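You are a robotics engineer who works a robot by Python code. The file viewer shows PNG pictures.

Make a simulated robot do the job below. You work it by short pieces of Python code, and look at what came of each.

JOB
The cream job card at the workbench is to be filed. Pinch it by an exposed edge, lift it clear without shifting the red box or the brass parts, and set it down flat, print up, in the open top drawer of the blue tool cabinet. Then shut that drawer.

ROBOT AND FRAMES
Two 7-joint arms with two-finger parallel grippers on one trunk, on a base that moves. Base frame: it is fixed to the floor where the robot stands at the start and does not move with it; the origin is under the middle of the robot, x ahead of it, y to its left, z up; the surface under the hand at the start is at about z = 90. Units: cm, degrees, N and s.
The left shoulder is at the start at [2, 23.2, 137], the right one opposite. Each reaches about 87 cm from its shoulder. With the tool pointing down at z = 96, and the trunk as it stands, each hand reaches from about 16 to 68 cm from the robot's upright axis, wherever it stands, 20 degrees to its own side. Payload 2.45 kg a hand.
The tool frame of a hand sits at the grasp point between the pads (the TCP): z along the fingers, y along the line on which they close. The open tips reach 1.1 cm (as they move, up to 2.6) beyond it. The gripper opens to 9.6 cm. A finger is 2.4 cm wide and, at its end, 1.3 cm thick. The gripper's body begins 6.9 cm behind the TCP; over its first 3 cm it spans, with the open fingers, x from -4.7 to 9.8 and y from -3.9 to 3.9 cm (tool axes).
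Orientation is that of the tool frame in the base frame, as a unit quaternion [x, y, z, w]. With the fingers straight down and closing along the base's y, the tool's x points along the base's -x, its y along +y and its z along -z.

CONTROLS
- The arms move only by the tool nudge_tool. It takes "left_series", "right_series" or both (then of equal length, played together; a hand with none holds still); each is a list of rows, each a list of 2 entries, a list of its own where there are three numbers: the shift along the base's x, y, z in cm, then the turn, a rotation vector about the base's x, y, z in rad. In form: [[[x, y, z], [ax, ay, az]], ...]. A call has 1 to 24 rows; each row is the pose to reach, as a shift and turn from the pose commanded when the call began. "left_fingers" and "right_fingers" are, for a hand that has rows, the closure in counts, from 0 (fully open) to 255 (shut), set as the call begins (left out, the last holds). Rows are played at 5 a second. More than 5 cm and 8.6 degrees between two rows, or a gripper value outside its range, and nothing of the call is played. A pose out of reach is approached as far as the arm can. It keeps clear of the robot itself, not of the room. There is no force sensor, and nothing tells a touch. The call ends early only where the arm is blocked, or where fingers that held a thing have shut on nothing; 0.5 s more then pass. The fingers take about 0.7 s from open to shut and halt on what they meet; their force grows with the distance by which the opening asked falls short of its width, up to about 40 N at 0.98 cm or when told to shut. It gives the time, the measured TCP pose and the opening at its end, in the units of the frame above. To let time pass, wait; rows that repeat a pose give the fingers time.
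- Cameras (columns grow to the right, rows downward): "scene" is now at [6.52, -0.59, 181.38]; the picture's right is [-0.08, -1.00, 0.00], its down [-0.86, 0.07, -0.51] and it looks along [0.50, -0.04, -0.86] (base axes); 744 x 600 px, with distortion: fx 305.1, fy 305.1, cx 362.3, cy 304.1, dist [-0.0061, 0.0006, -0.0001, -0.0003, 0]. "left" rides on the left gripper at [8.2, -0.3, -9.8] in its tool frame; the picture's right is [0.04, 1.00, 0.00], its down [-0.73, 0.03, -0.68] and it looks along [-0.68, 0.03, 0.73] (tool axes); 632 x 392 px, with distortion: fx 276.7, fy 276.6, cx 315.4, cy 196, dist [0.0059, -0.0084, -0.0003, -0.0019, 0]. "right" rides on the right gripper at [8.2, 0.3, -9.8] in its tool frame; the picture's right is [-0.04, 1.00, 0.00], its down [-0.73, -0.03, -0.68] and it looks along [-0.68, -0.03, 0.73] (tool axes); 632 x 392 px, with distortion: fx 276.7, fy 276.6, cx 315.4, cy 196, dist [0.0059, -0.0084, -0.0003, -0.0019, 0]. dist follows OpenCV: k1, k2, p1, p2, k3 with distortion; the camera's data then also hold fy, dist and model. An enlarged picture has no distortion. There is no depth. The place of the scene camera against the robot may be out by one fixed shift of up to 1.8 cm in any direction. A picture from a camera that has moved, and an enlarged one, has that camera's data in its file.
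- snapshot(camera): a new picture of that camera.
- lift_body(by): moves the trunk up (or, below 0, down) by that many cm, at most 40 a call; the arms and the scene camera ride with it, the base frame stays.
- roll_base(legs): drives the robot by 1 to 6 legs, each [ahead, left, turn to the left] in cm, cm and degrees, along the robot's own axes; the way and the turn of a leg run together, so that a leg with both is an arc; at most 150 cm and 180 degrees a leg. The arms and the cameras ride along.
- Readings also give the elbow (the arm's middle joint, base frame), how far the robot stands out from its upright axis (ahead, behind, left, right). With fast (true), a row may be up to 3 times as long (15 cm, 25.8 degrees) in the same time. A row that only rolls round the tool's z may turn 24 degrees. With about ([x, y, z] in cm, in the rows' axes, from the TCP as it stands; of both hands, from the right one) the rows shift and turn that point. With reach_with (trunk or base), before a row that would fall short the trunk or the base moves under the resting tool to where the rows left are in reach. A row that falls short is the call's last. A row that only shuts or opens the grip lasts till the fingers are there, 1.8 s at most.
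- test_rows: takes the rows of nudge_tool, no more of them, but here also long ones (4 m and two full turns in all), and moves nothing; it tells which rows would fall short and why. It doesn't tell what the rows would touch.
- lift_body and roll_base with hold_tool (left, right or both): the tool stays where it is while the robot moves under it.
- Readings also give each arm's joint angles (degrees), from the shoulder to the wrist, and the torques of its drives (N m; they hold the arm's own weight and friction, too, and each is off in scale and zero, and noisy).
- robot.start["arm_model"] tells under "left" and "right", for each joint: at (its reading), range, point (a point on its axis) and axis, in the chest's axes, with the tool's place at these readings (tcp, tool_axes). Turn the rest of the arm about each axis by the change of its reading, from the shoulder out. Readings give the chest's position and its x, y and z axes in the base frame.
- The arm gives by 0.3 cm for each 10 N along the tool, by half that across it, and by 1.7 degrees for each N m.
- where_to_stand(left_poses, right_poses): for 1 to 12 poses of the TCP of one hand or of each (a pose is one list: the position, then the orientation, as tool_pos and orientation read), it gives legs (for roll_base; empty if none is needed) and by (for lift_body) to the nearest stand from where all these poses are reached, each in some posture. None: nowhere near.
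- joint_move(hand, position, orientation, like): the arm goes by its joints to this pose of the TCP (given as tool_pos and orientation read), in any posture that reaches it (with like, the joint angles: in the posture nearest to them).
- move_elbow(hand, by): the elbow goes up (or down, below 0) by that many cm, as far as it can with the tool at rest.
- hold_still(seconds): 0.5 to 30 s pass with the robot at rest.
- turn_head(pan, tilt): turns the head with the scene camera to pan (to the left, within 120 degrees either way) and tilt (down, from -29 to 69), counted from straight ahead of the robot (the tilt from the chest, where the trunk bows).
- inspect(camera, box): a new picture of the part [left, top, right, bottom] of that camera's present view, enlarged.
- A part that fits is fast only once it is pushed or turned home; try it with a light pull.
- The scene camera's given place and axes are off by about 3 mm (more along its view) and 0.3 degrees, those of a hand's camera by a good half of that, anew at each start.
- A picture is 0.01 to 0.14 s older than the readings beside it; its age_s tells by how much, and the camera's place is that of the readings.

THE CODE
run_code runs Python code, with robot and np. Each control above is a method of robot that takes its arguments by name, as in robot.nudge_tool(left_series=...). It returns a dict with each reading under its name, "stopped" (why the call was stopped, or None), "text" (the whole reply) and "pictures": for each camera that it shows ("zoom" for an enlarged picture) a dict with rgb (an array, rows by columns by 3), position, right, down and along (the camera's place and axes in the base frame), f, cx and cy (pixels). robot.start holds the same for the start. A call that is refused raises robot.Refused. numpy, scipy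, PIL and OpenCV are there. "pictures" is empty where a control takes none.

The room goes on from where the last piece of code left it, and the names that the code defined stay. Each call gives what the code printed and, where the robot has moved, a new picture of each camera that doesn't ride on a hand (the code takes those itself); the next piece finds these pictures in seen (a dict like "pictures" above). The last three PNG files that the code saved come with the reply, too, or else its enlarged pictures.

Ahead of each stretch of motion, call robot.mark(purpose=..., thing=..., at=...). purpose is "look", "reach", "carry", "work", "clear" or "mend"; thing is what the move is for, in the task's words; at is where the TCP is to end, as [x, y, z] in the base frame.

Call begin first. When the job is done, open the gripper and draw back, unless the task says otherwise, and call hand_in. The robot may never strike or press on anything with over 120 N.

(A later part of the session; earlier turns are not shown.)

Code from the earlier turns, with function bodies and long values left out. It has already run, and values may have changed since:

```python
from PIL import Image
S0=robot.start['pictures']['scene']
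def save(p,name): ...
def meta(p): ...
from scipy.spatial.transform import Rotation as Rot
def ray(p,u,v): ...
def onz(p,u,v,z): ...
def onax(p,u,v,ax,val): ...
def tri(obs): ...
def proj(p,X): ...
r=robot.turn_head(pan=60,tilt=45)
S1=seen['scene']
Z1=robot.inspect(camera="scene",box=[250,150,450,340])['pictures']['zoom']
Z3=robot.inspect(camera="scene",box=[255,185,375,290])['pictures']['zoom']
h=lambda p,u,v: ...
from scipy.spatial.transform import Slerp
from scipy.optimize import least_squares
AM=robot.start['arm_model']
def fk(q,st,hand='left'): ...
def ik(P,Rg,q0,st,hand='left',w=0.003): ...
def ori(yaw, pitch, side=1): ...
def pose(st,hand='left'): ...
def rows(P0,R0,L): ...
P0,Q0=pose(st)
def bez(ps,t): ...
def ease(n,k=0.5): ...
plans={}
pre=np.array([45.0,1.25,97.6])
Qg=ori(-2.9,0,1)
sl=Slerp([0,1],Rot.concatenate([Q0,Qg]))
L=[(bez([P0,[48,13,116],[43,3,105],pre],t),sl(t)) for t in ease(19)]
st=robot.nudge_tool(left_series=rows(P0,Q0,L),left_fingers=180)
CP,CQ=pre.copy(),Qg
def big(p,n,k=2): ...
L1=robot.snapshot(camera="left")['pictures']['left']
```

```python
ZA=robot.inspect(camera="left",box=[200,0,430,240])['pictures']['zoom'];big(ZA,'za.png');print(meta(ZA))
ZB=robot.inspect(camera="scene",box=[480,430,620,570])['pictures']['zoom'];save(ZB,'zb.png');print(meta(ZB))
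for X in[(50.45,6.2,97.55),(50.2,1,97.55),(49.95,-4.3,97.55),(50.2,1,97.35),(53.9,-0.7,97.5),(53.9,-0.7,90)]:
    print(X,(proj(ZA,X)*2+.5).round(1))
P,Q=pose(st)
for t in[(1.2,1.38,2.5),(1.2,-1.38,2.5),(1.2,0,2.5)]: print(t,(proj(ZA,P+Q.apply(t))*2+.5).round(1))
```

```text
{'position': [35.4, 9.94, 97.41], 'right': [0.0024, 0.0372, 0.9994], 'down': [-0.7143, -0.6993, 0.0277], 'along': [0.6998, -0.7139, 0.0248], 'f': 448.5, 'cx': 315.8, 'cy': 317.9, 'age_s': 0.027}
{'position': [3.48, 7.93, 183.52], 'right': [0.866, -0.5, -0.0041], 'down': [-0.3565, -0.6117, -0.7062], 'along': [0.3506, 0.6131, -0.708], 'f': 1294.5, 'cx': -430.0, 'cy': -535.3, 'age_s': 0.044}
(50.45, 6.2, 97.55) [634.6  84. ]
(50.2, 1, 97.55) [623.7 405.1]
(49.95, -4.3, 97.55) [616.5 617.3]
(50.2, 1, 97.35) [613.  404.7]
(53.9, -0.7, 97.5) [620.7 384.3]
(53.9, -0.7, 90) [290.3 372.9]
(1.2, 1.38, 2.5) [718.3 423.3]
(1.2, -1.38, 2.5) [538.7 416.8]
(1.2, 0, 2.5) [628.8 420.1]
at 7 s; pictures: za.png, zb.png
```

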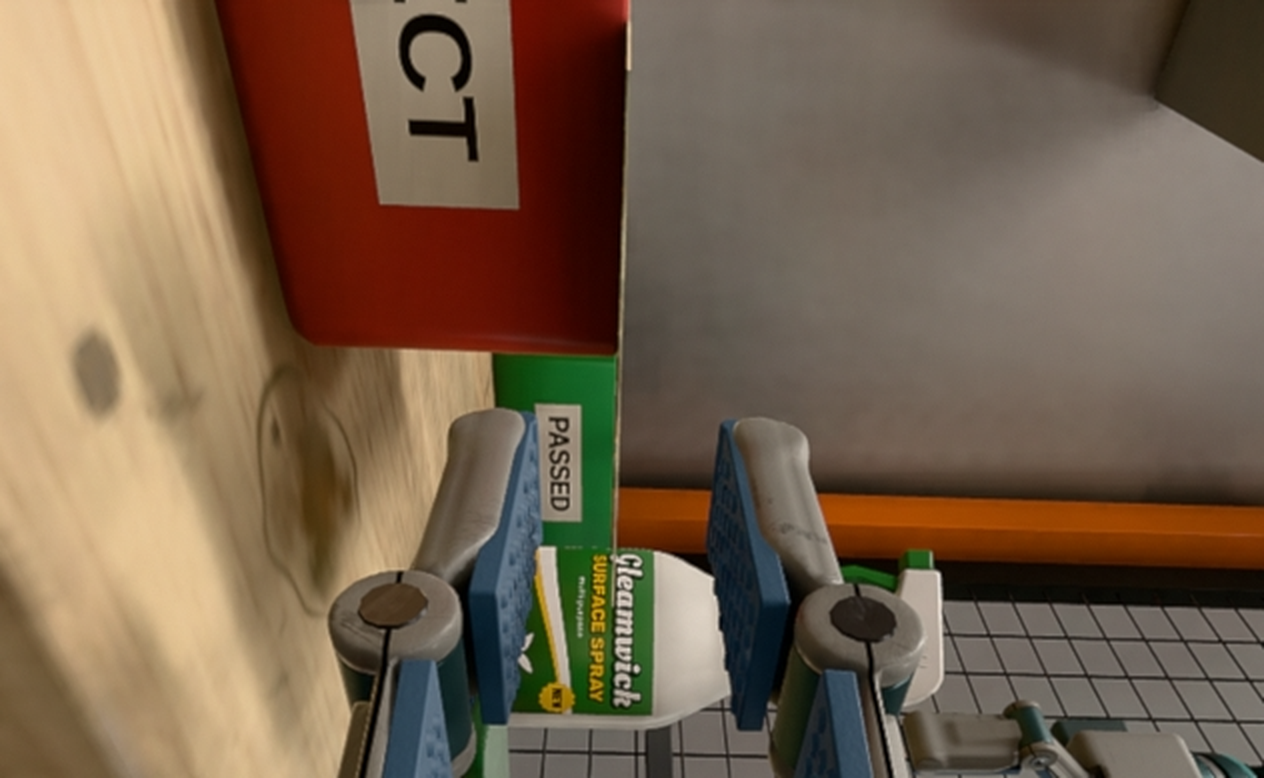

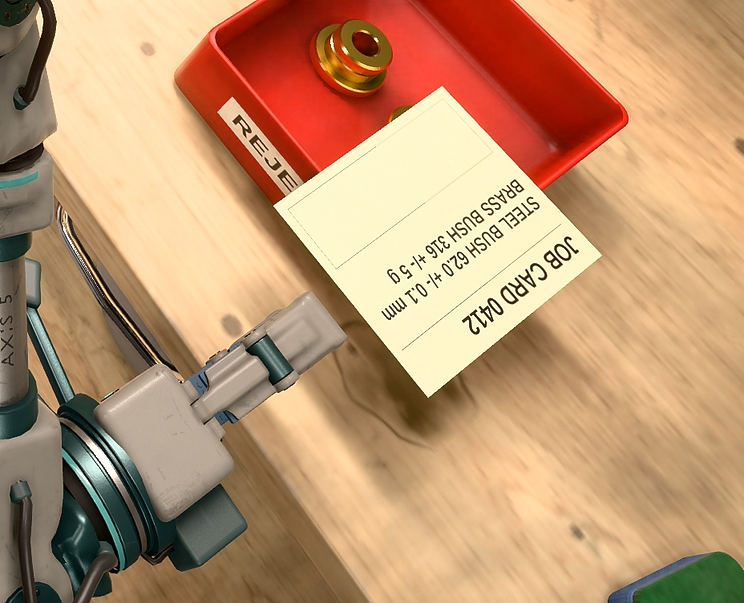

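```python
def go(L,fingers=None,**kw):
    global CP,CQ,st
    a=dict(left_series=rows(CP,CQ,L),**kw)
    if fingers is not None:a['left_fingers']=fingers
    st=robot.nudge_tool(**a)
    CP,CQ=np.array(L[-1][0],float),L[-1][1]
    if st['stopped']: CP,CQ=pose(st)
    print('stopped',st['stopped'],{k:st[k] for k in('time_s','left_tool_pos','left_orientation','left_opening','left_joint angles','left_joint torques','left_elbow')})
    return st
G=np.array([50.2,0.95,97.56])
robot.mark(purpose="reach",thing="cream job card",at=G.tolist())
go([(CP+(G-CP)*t,Qg) for t in(.3,.65,.9,1)])
go([(G,Qg)],fingers=255);print(st['text'])
ZA=robot.inspect(camera="left",box=[200,0,430,240])['pictures']['zoom'];big(ZA,'za.png')
ZB=robot.inspect(camera="scene",box=[480,400,630,570])['pictures']['zoom'];save(ZB,'zb.png')
```

```text
rows 4 max step 1.82 0.0
stopped None {'time_s': 7.7, 'left_tool_pos': [49.96, 1.14, 97.61], 'left_orientation': [0.513, 0.487, 0.488, 0.511], 'left_opening': 2.76, 'left_joint angles': [60.9, 8.9, -127.5, 87.2, -30.1, -96.4, 38.0], 'left_joint torques': [13.28, -2.78, 7.31, 1.63, -1.05, -0.77, 0.02], 'left_elbow': [30.9, 26.21, 118.84]}
rows 1 max step 0.0 0.0
stopped None {'time_s': 8.5, 'left_tool_pos': [50.21, 1.08, 97.59], 'left_orientation': [0.511, 0.486, 0.489, 0.513], 'left_opening': 0.07, 'left_joint angles': [60.8, 8.7, -127.6, 86.9, -30.4, -96.5, 38.2], 'left_joint torques': [13.25, -3.37, 7.58, 1.49, -0.96, -0.83, -0.02], 'left_elbow': [30.86, 26.29, 118.6]}
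time_s: 8.5
left_tool_pos: [50.21, 1.08, 97.59]
left_orientation: [0.511, 0.486, 0.489, 0.513]
left_opening: 0.07
left_joint angles: [60.8, 8.7, -127.6, 86.9, -30.4, -96.5, 38.2]
left_joint torques: [13.25, -3.37, 7.58, 1.49, -0.96, -0.83, -0.02]
left_elbow: [30.86, 26.29, 118.6]
right_tool_pos: [57.79, -24.31, 110.98]
right_orientation: [0.0, 1.0, 0.0, 0.0]
right_opening: 9.62
right_joint angles: [54.0, 22.4, -31.4, 77.0, 42.7, -115.8, 25.2]
right_joint torques: [20.05, 1.2, 5.06, 4.66, 0.04, 0.15, -0.05]
right_elbow: [29.63, -34.88, 120.15]
left joints allow a turn about the tool's z of: [220.0, -160.0]
trunk travel left (down, up): [-53.7, 3.0]
robot x, y, heading: [-0.18, -0.11, -0.0]
stands out: [62.9, 27.5, 33.4, 42.8]
chest position: [0.5, -0.13, 136.94]
chest axes: [[1.0, 0.0, -0.0047], [0.0, 1.0, 0.0011], [0.0047, -0.0011, 1.0]]
head pan, tilt: [60.0, 45.0]
at 9 s; pictures: scene, za.png, zb.png
```

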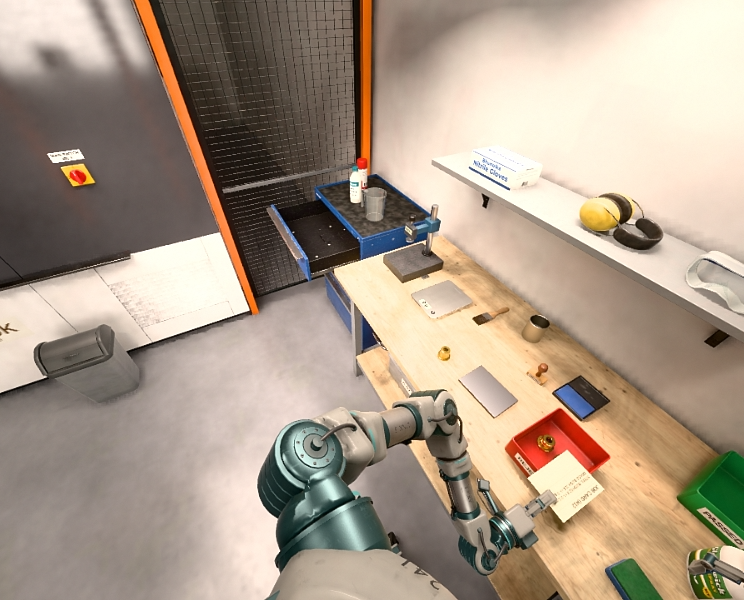

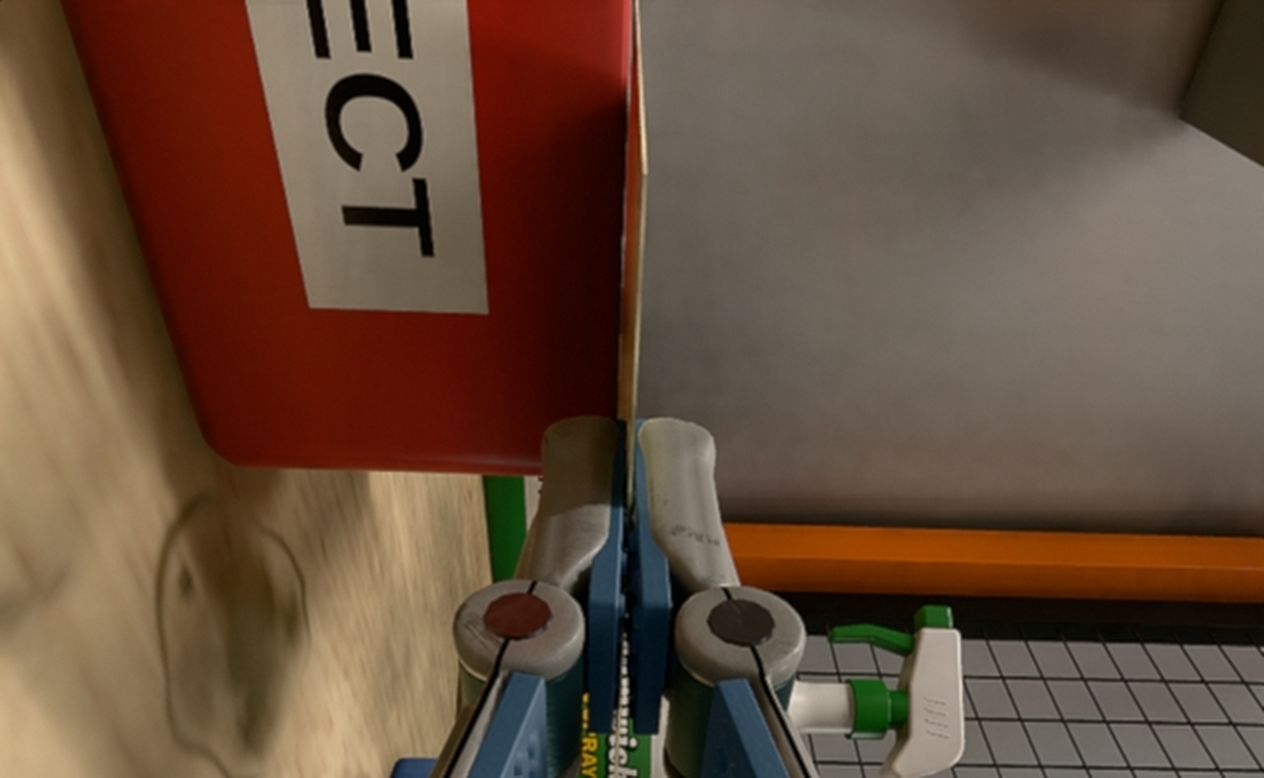

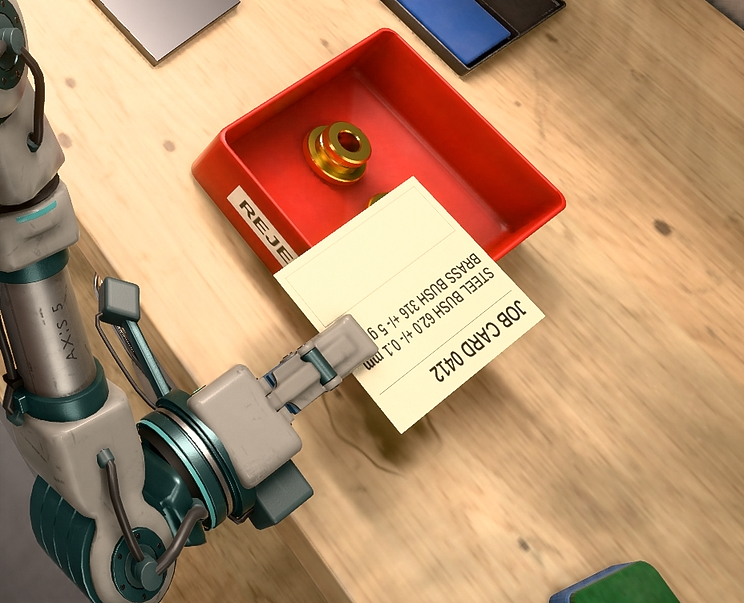

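```python
print('granite',[onz(Z1,u,v,90).round(1).tolist() for u,v in[(539,423),(477,358),(666,376)]])
C=np.array([50.,13,112]);n=10
L=[(G+[0,0,1.0],Qg),(G+[0,0,3.2],Qg)]+[(bez([G+[0,0,3.2],G+[0,0,12],C],t),ori(-2.9-42*s,8*s)) for t,s in zip(np.sin(np.arange(1,n+1)/n*np.pi/2)*.6+.4*np.arange(1,n+1)/n,ease(n,.8))]
t=robot.test_rows(left_series=rows(CP,CQ,L))['text'];print(t)
if 'every row' in t:
    robot.mark(purpose="carry",thing="cream job card",at=C.tolist())
    go(L)
    big(robot.snapshot(camera="left")['pictures']['left'],'l1.png')
    ZB=robot.inspect(camera="scene",box=[430,360,660,590])['pictures']['zoom'];save(ZB,'zb.png');print(st['stands out'])
```

```text
granite [[72.8, 91.3, 90.0], [73.4, 108.9, 90.0], [96.1, 90.4, 90.0]]
rows 12 max step 2.25 5.92
every row is in reach
rows 12 max step 2.25 5.92
stopped None {'time_s': 12.2, 'left_tool_pos': [49.87, 13.02, 111.92], 'left_orientation': [0.695, 0.289, 0.251, 0.609], 'left_opening': 0.07, 'left_joint angles': [82.4, 57.4, -122.1, 116.9, -67.8, -31.8, 51.7], 'left_joint torques': [12.04, -0.6, 9.52, 1.48, -0.38, -0.97, -0.04], 'left_elbow': [22.2, 50.81, 132.54]}
[62.9, 27.5, 58.6, 42.5]
at 12 s; pictures: scene, l1.png, zb.png
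```

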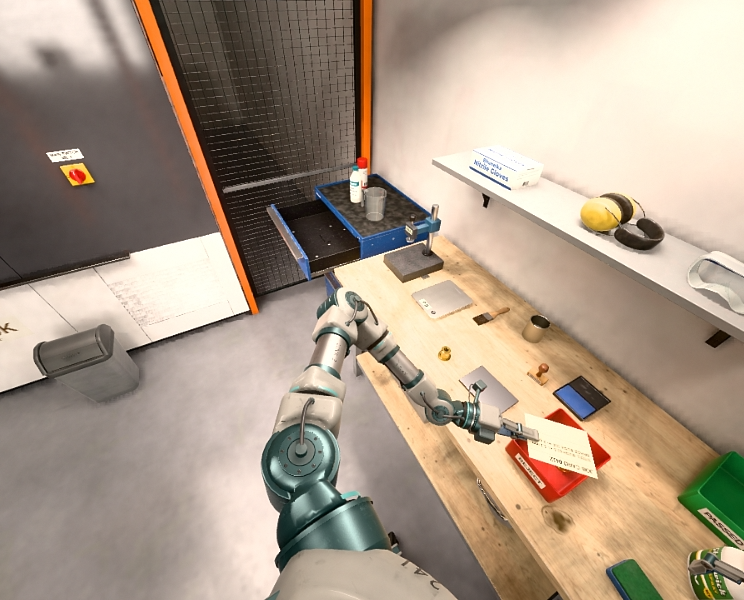

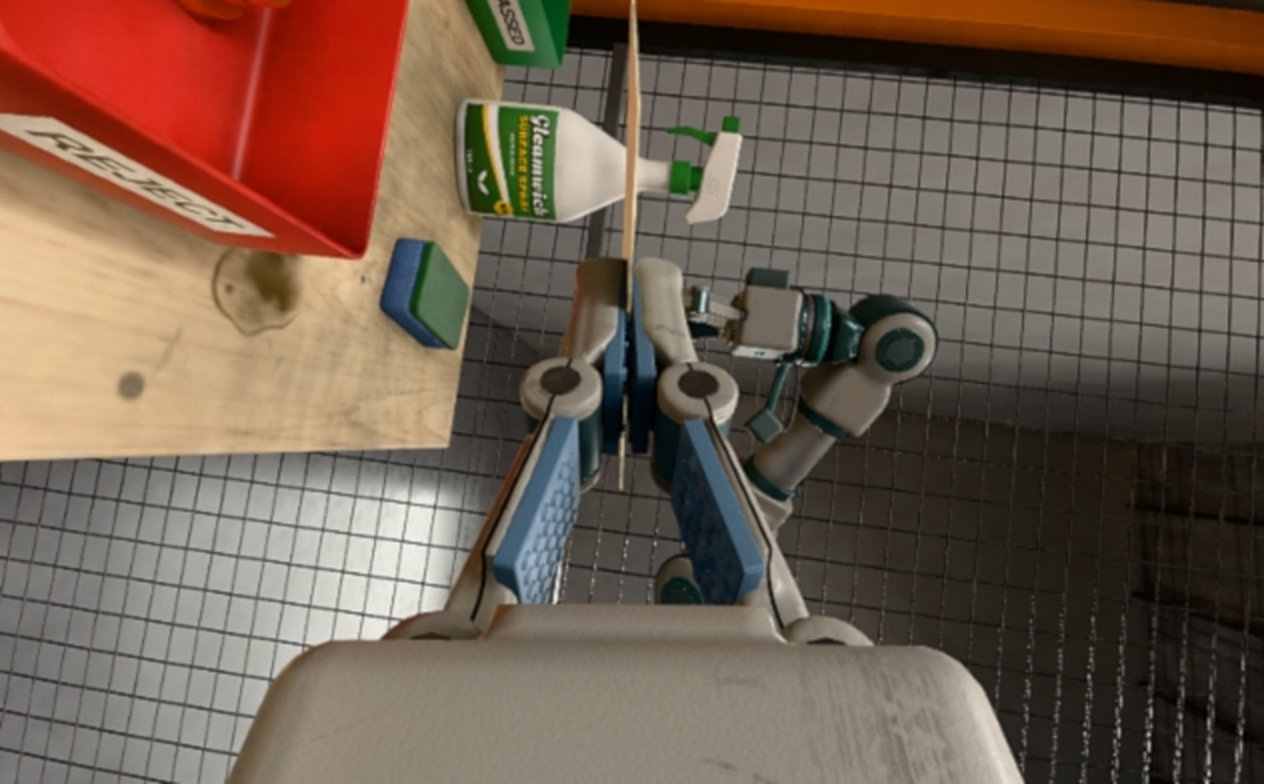

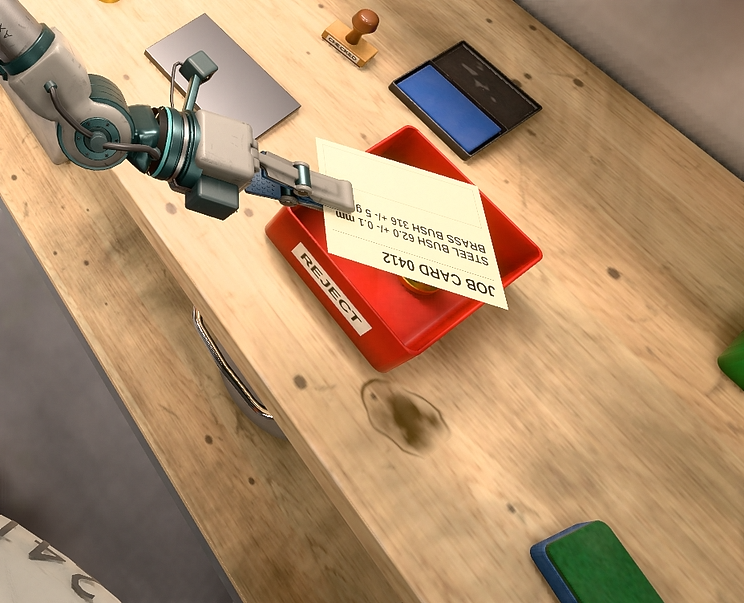

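```python
print('gauge post foot',onz(Z1,617,327,96),'head',[onax(Z1,u,v,1,99).round(1) for u,v in[(546,240),(548,290),(560,210)]])
Z6=robot.inspect(camera="scene",box=[130,130,380,380])['pictures']['zoom']
for X in[(12,200,0),(12,200,130),(22,186,132),(22,199,132),(-30,165,0),(30,165,0)]: print(X,proj(Z6,X).round(0))
```

```text
gauge post foot [91.59310016 98.14314715 96.        ] head [array([ 76.7,  99. , 115. ]), array([ 78. ,  99. , 106.7]), array([ 78.5,  99. , 119. ])]
(12, 200, 0) [373. 445.]
(12, 200, 130) [222.  36.]
(22, 186, 132) [280.  37.]
(22, 199, 132) [267.  19.]
(-30, 165, 0) [265. 574.]
(30, 165, 0) [460. 494.]
at 12 s; pictures: 033_zoom.png
```

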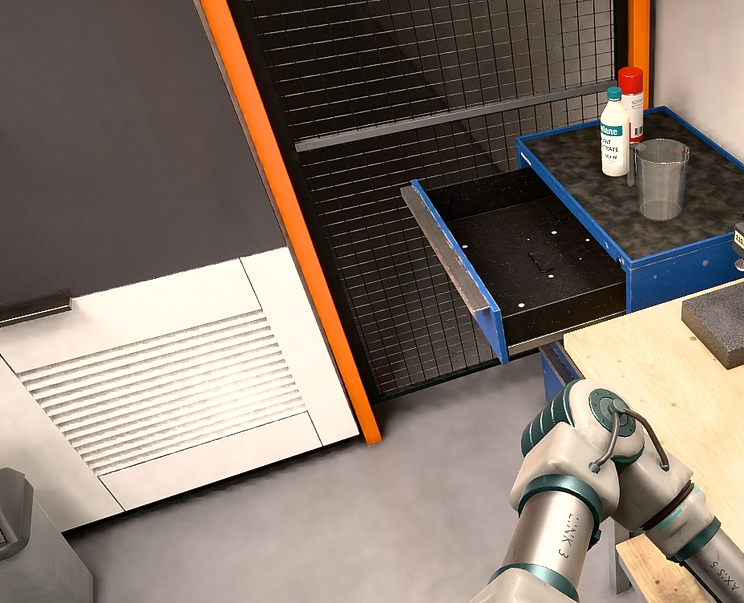

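```python
robot.mark(purpose="carry",thing="cream job card",at=[53,141,112])
st=robot.roll_base(legs=[[3,128,0]]);print(st['stopped'])
st=robot.turn_head(pan=20,tilt=58);print(st['text'])
CP,CQ=pose(st)
L2=robot.snapshot(camera="left")['pictures']['left'];big(L2,'l2.png')
R2=robot.snapshot(camera="right")['pictures']['right'];big(R2,'r2.png')
```

```text
None
time_s: 20.3
left_tool_pos: [53.31, 140.51, 112.19]
left_orientation: [0.698, 0.286, 0.249, 0.608]
left_opening: 0.07
left_joint angles: [82.5, 57.5, -122.1, 117.0, -67.5, -31.7, 51.4]
left_joint torques: [11.77, -0.25, 9.37, 1.65, -0.48, -1.07, -0.01]
left_elbow: [25.6, 178.69, 132.62]
right_tool_pos: [60.96, 103.4, 110.8]
right_orientation: [0.004, 1.0, -0.001, -0.001]
right_opening: 9.62
right_joint angles: [54.1, 22.3, -31.4, 76.9, 42.7, -115.8, 25.2]
right_joint torques: [20.18, 1.43, 5.11, 4.61, 0.09, 0.15, -0.07]
right_elbow: [32.88, 92.84, 120.07]
trunk travel left (down, up): [-53.6, 3.0]
robot x, y, heading: [3.44, 127.61, -0.4]
stands out: [62.9, 27.9, 58.7, 42.5]
chest position: [3.91, 127.86, 136.85]
chest axes: [[1.0, -0.0064, -0.0046], [0.0064, 1.0, -0.0008], [0.0046, 0.0007, 1.0]]
head pan, tilt: [20.0, 57.9]
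at 20 s; pictures: scene, l2.png, r2.png
```

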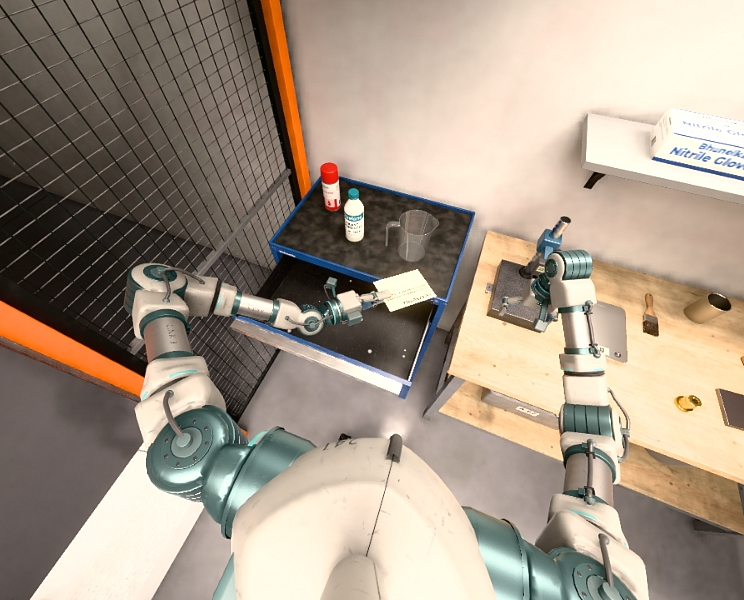

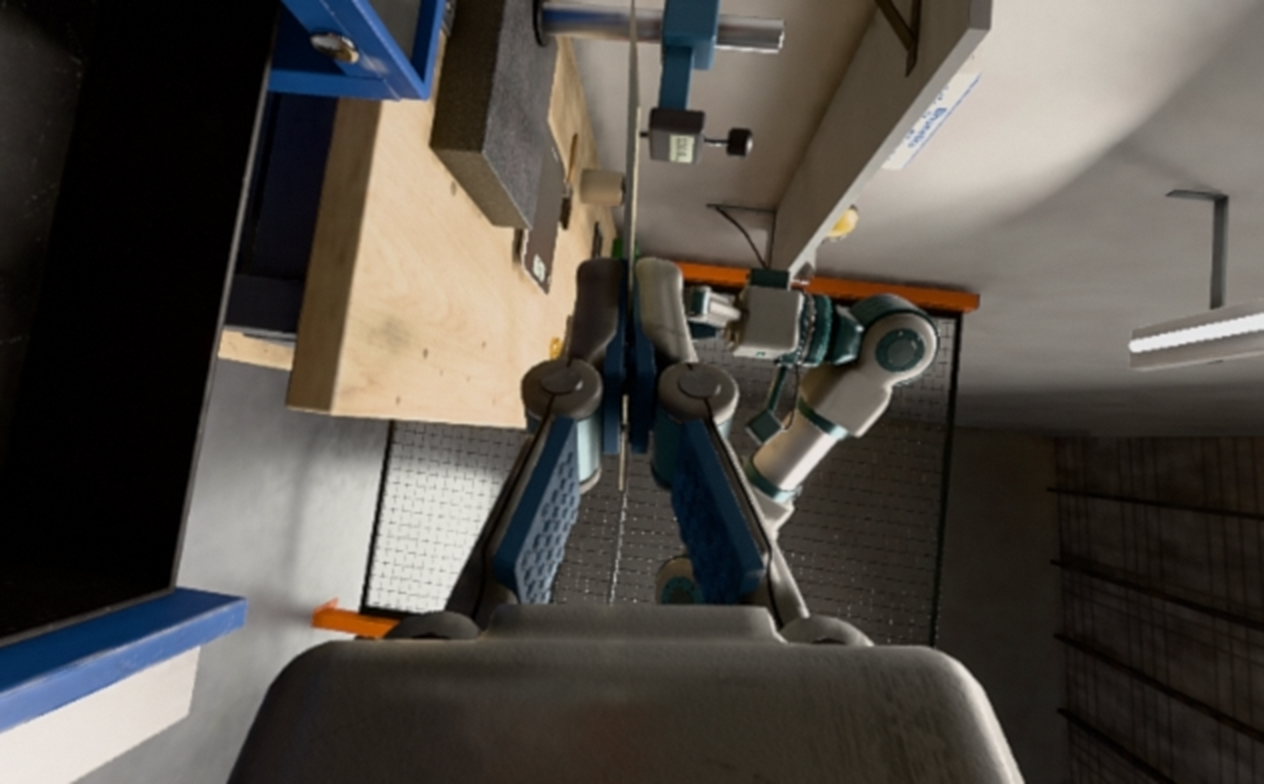

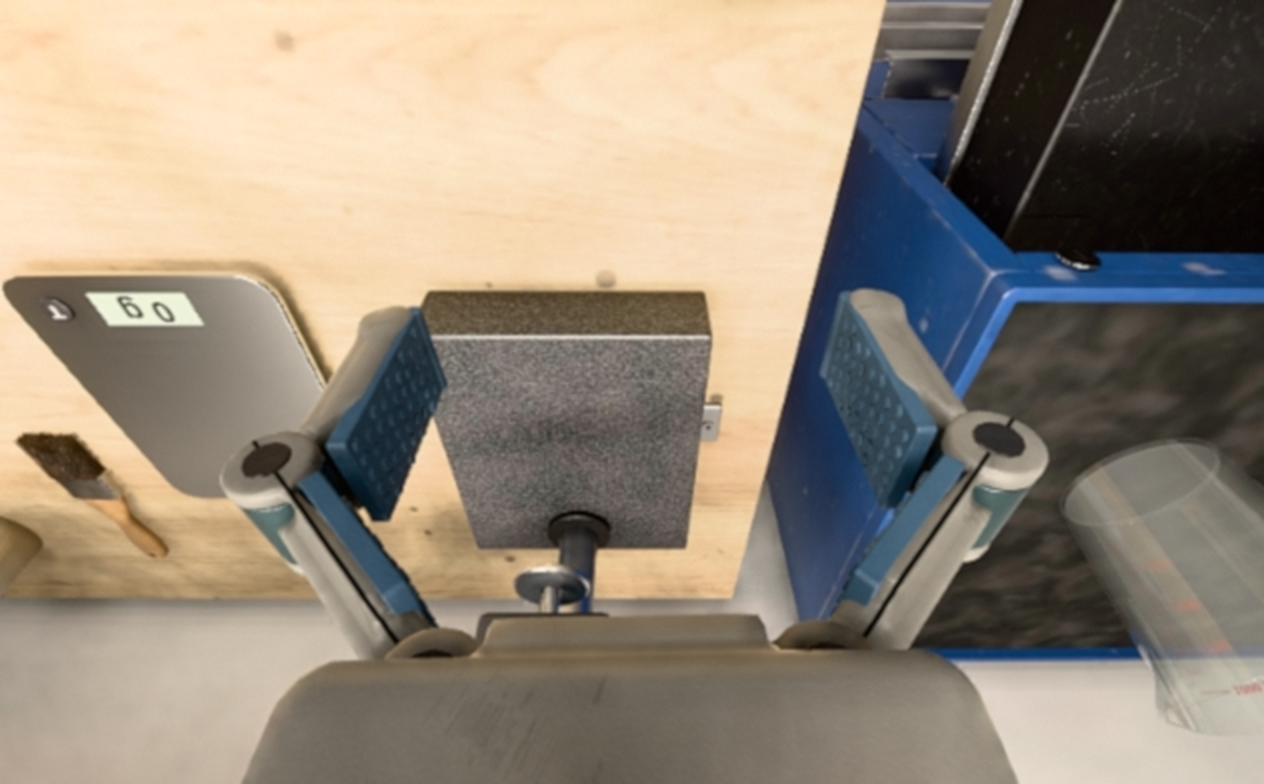

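```python
S2=seen['scene']
def bigg(p,n,k=2,g=0.6):
    a=(255*(p['rgb']/255.)**g).astype(np.uint8);h_,w_=a.shape[:2];Image.fromarray(a).resize((k*w_,k*h_),Image.LANCZOS).save(n)
D1=robot.inspect(camera="scene",box=[220,225,460,410])['pictures']['zoom'];bigg(D1,'d1.png');print(meta(D1))
D2=robot.inspect(camera="scene",box=[320,280,455,405])['pictures']['zoom'];bigg(D2,'d2.png')
bigg(Z3,'z3.png')
```

```text
{'position': [9.51, 130.59, 181.5], 'right': [0.3365, -0.9417, -0.0006], 'down': [-0.7999, -0.2855, -0.5279], 'along': [0.4969, 0.1781, -0.8493], 'f': 944.2, 'cx': 440.9, 'cy': 259.7, 'age_s': 0.031}
at 20 s; pictures: d1.png, d2.png, z3.png
```

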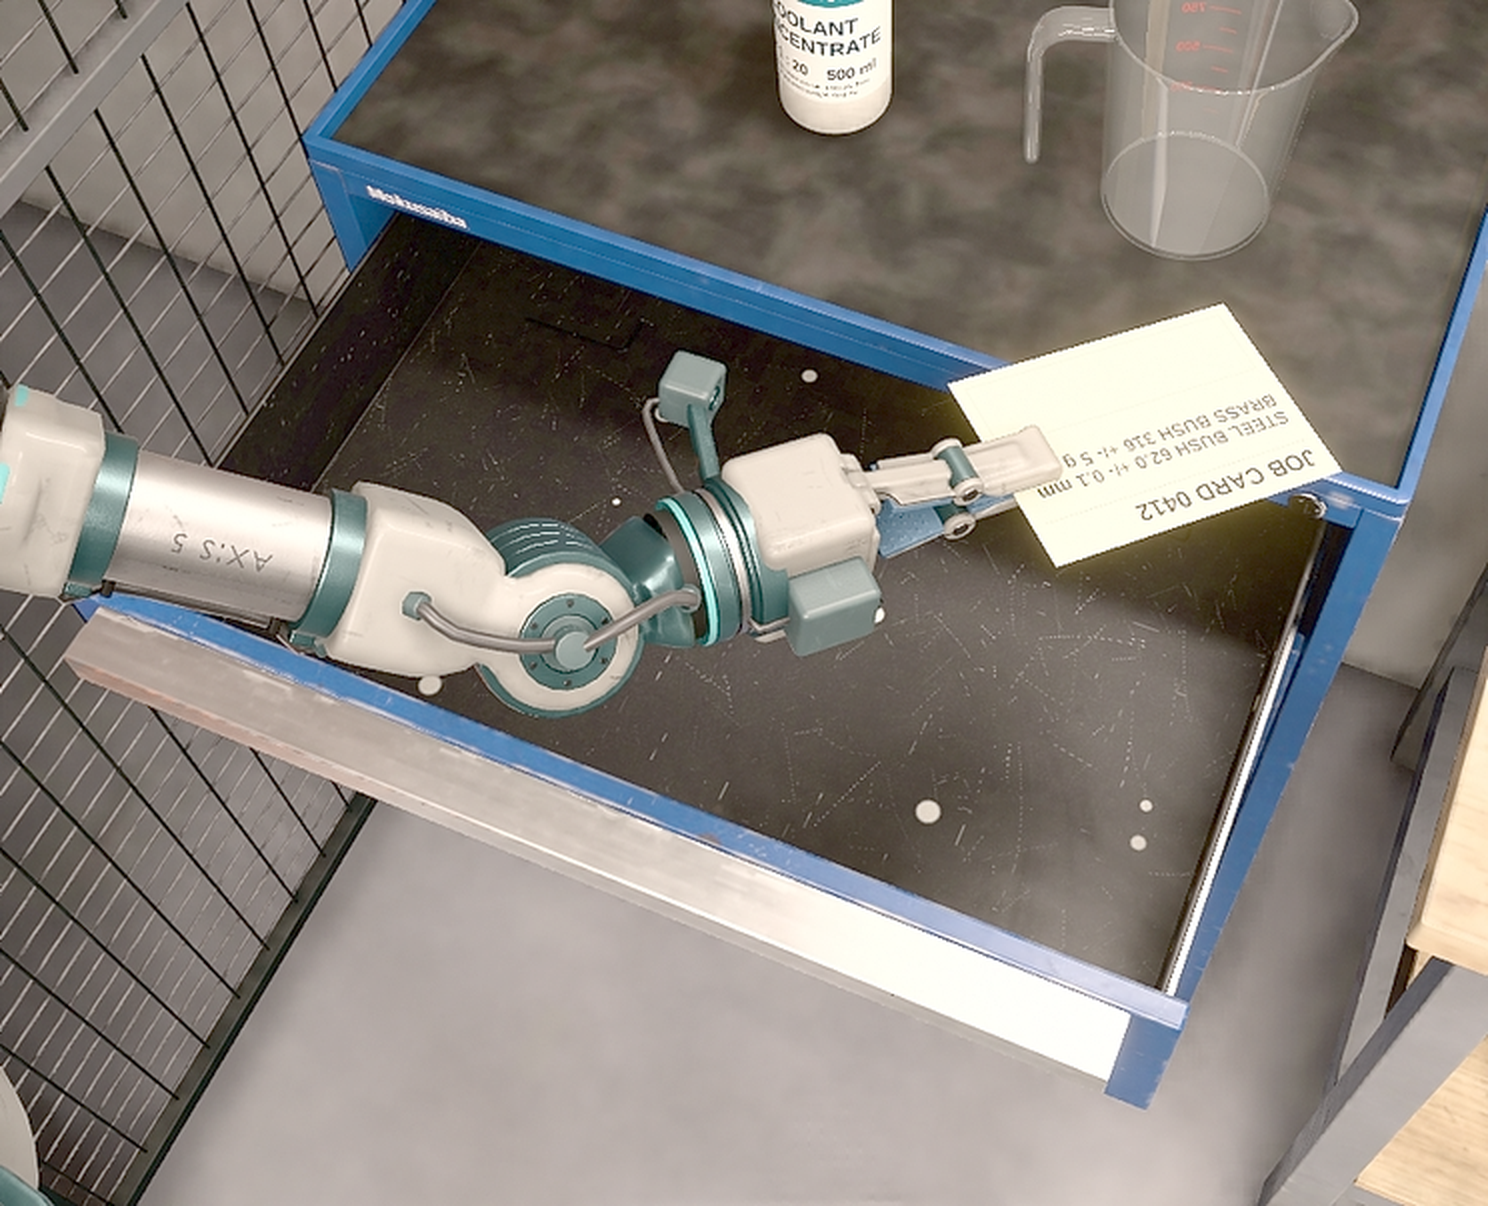

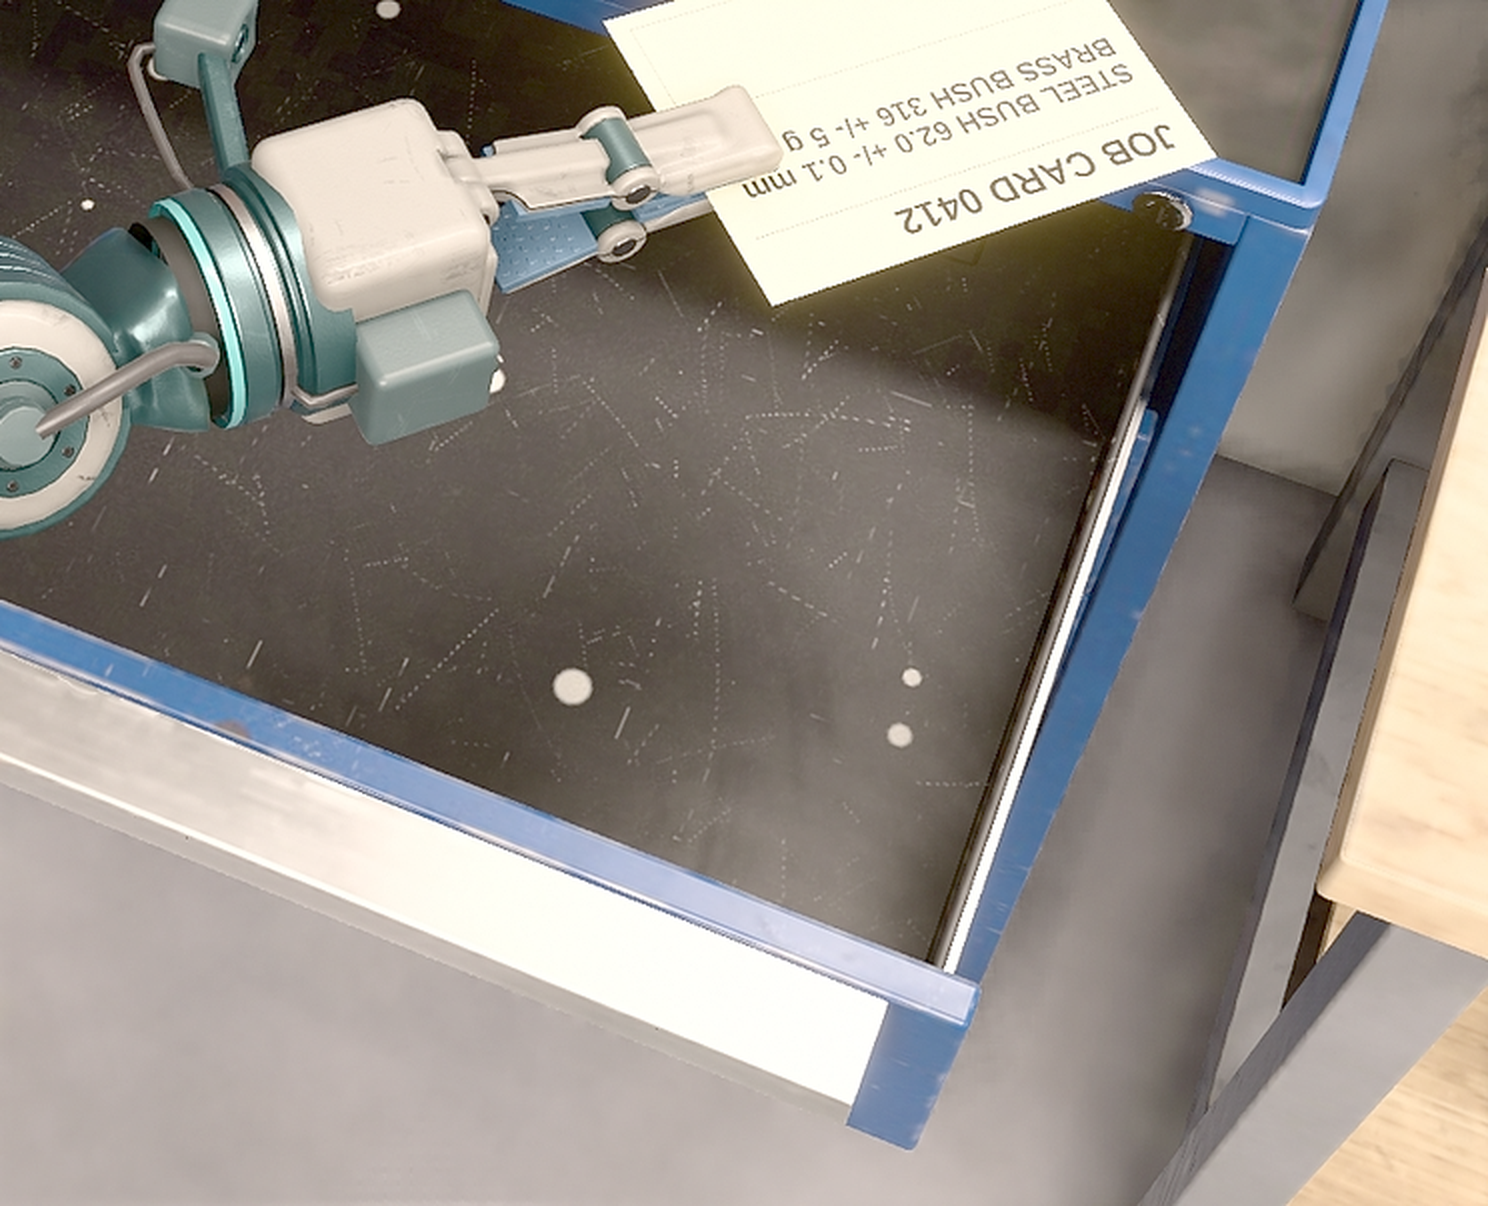

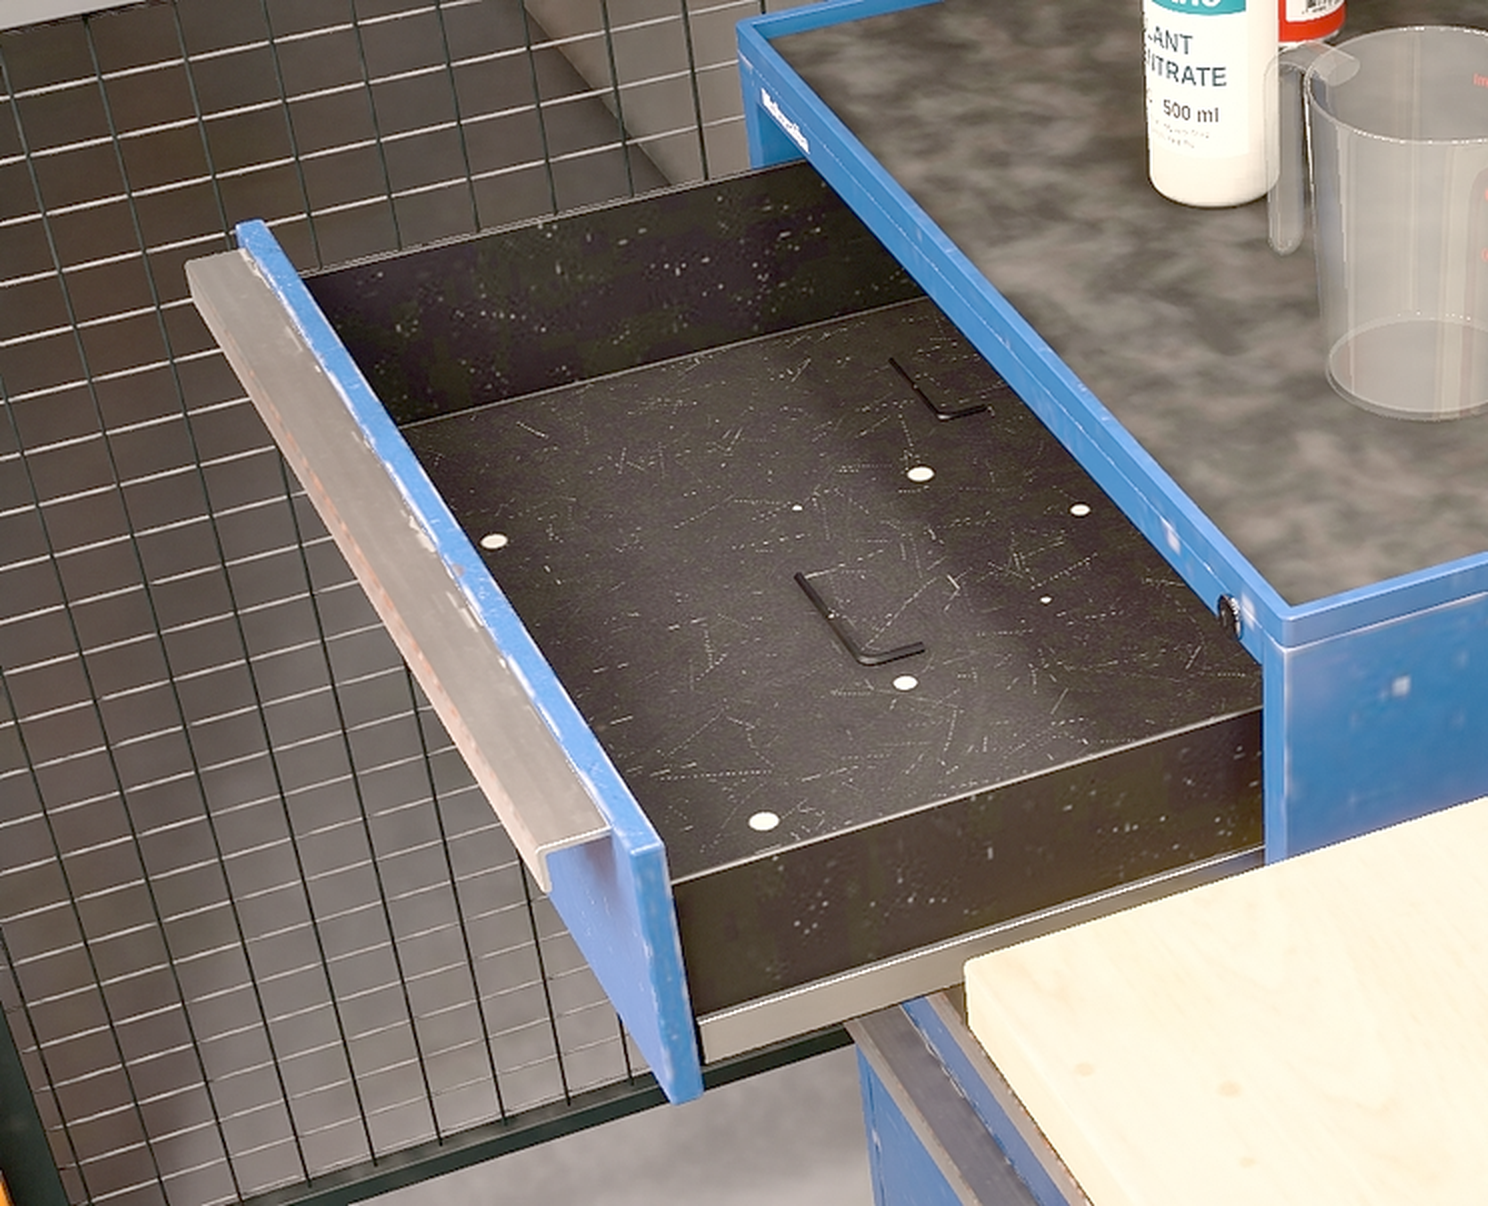

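```python
pairs={'dotA':((927,811),(763,821)),'dotB':((429,685),(494,541)),'dotC':((809,376),(1080,510)),'dotD':((616,502),(797,508)),
'front R top outer':((1181,1029),(633,851)),'front R top inner':((1188,1001),(663,844)),'cab R':((1411,500),(1286,622)),'cab L':((303,138),(738,22)),'handle L':((64,657),(186,263)),'front R bottom':((1146,1108),(672,1104)),'handle R root':((1129,1011),(610,830))}
T={}
for k,(a,b) in pairs.items():
    T[k],e=tri([h(D1,*a),h(Z3,*b)]);print(k,T[k],e)
zf=np.mean([T[k][2] for k in T if 'dot' in k]);print('floor',zf)
print('key1',[onz(*h(Z3,u,v),zf+.3).round(1) for u,v in[(798,574),(866,661),(922,648)]])
print('key2',[onz(*h(Z3,u,v),zf+.3).round(1) for u,v in[(891,359),(942,416),(987,408)]])
print('key3?',onz(*h(D2,975,265),zf).round(1))
print('left wall floor',[onz(*h(Z3,u,v),zf).round(1) for u,v in[(402,428),(920,298)]])
print('right wall floor',[onz(*h(D2,u,v),zf).round(1) for u,v in[(927,955),(1110,440)]])
print('hand cams cab R',tri([h(L2,429,98),h(R2,1005,290)]), 'front R inner', tri([h(L2,247,598),h(D1,1188,1001)]))
P,Q=pose(st)
# held card corners in tool frame
cc={'NL':(5.15,0,0.05),'FL':(5.15,0,14.85),'FR':(-5.35,0,14.85),'NR':(-5.35,0,.05)}
ob={'NL':(948,384),'FL':(1223,304),'FR':(1341,470),'NR':(1056,567)}
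for k in cc:
    X=P+Q.apply(cc[k]);print(k,X.round(2),(onz(*h(D1,*ob[k]),X[2])-X).round(2))
E1=robot.inspect(camera="right",box=[480,0,632,150])['pictures']['zoom'];bigg(E1,'e1.png',g=.5)
E2=robot.inspect(camera="scene",box=[385,290,445,340])['pictures']['zoom'];bigg(E2,'e2.png',k=1,g=.4)
```

```text
dotA [ 50.95 142.7   80.7 ] [0.11, 0.11]
dotB [ 48.64 173.28  80.75] [0.16, 0.16]
dotC [ 77.57 160.07  80.67] [0.14, 0.14]
dotD [ 64.23 168.05  80.72] [0.14, 0.14]
front R top outer [ 39.23 126.35  93.82] [0.14, 0.14]
front R top inner [ 40.64 126.38  93.67] [0.09, 0.09]
cab R [ 69.07 122.39  97.65] [0.01, 0.01]
cab L [ 72.44 189.91  97.66] [0.15, 0.15]
handle L [ 38.72 186.64  93.57] [0.16, 0.16]
front R bottom [ 39.14 126.34  79.79] [0.05, 0.05]
handle R root [ 39.26 128.88  93.37] [0.02, 0.02]
floor 80.71000000000001
key1 [array([ 61.5, 161.6,  81. ]), array([ 61.2, 152.4,  81. ]), array([ 64.2, 152. ,  81. ])]
key2 [array([ 75.6, 179.7,  81. ]), array([ 75.4, 172.5,  81. ]), array([ 78. , 171.9,  81. ])]
key3? [ 73.4 133.3  80.7]
left wall floor [array([ 48.6, 187.2,  80.7]), array([ 80.4, 185.8,  80.7])]
right wall floor [array([ 45.4, 127.7,  80.7]), array([ 67.5, 126.4,  80.7])]
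hand cams cab R (array([ 68.88, 121.91,  96.75]), [0.09, 0.09]) front R inner (array([ 40.51, 126.43,  93.52]), [0.09, 0.09])
NL [ 57.01 144.09 112.18] [0.87 0.67 0.  ]
FL [ 67.3  133.64 110.15] [0.9  0.64 0.  ]
FR [ 59.82 126.27 110.15] [0.91 0.64 0.  ]
NR [ 49.53 136.72 112.18] [0.79 0.65 0.  ]
at 20 s; pictures: e1.png, e2.png
```

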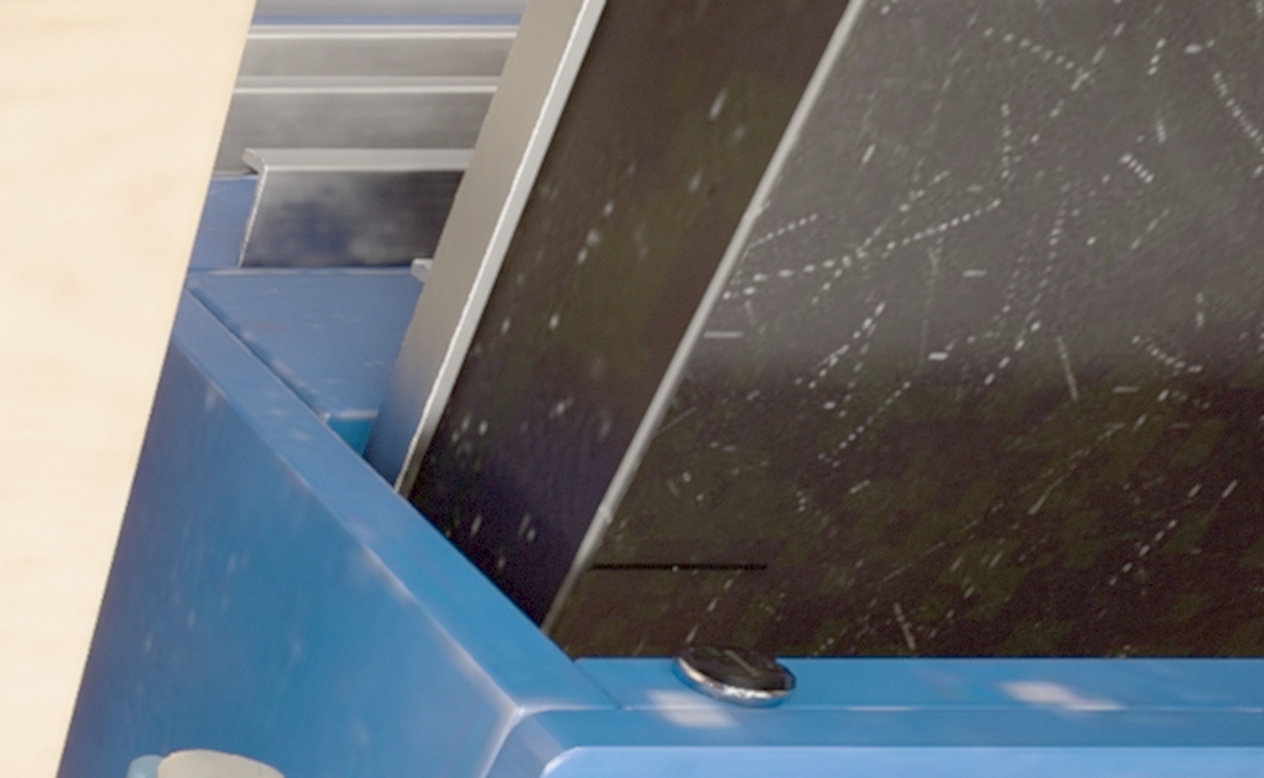

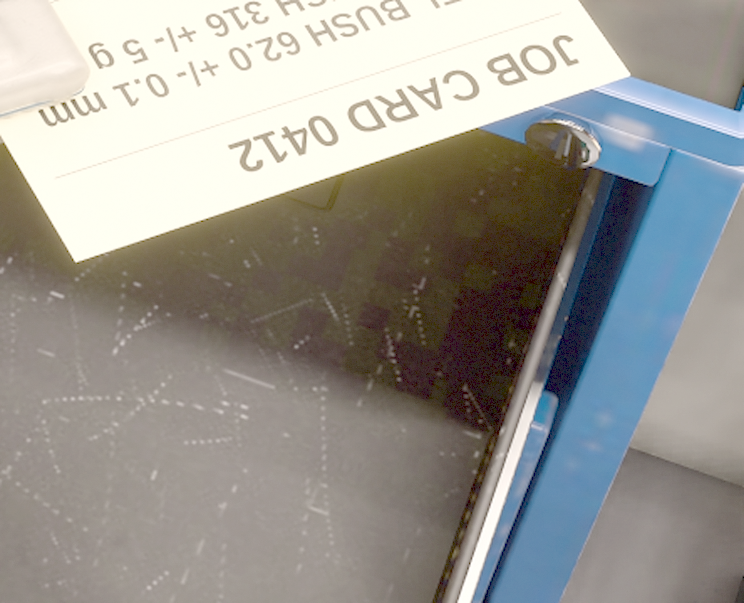

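```python
YAW=-90
A=np.array([53.0,146.3,101.0]);QA=ori(YAW,22);sl=Slerp([0,1],Rot.concatenate([CQ,QA]))
L=[(bez([CP,[53,145.5,109],A],t),sl(t)) for t in ease(9,.7)]
t=robot.test_rows(left_series=rows(CP,CQ,L))['text'];print(t)
if 'every row' in t:
    robot.mark(purpose="carry",thing="cream job card",at=[53,146.3,86])
    go(L)
    L3=robot.snapshot(camera="left")['pictures']['left'];bigg(L3,'l3.png')
    E3=robot.inspect(camera="left",box=[60,60,330,330])['pictures']['zoom'];bigg(E3,'e3.png')
    D3=robot.inspect(camera="scene",box=[220,225,460,410])['pictures']['zoom'];bigg(D3,'d3.png')
    print(fk(st['left_joint angles'],st)[2].round(1))
```

```text
rows 9 max step 1.93 6.97
every row is in reach
rows 9 max step 1.93 6.97
stopped None {'time_s': 22.5, 'left_tool_pos': [52.92, 146.27, 100.96], 'left_orientation': [0.828, 0.003, 0.0, 0.56], 'left_opening': 0.07, 'left_joint angles': [88.6, 38.4, -146.5, 73.2, -151.1, -58.3, 128.6], 'left_joint torques': [15.55, -1.48, 7.33, -2.49, 0.62, -1.09, -0.05], 'left_elbow': [33.56, 170.59, 133.86]}
[[  5.3 144.  137.1]
 [  5.4 151.1 137.1]
 [ 13.5 157.5 136.9]
 [ 33.4 170.9 133.9]
 [ 40.8 170.7 126.3]
 [ 52.3 165.6 108.8]
 [ 52.3 160.5 106.8]]
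at 22 s; pictures: scene, l3.png, e3.png, d3.png
```

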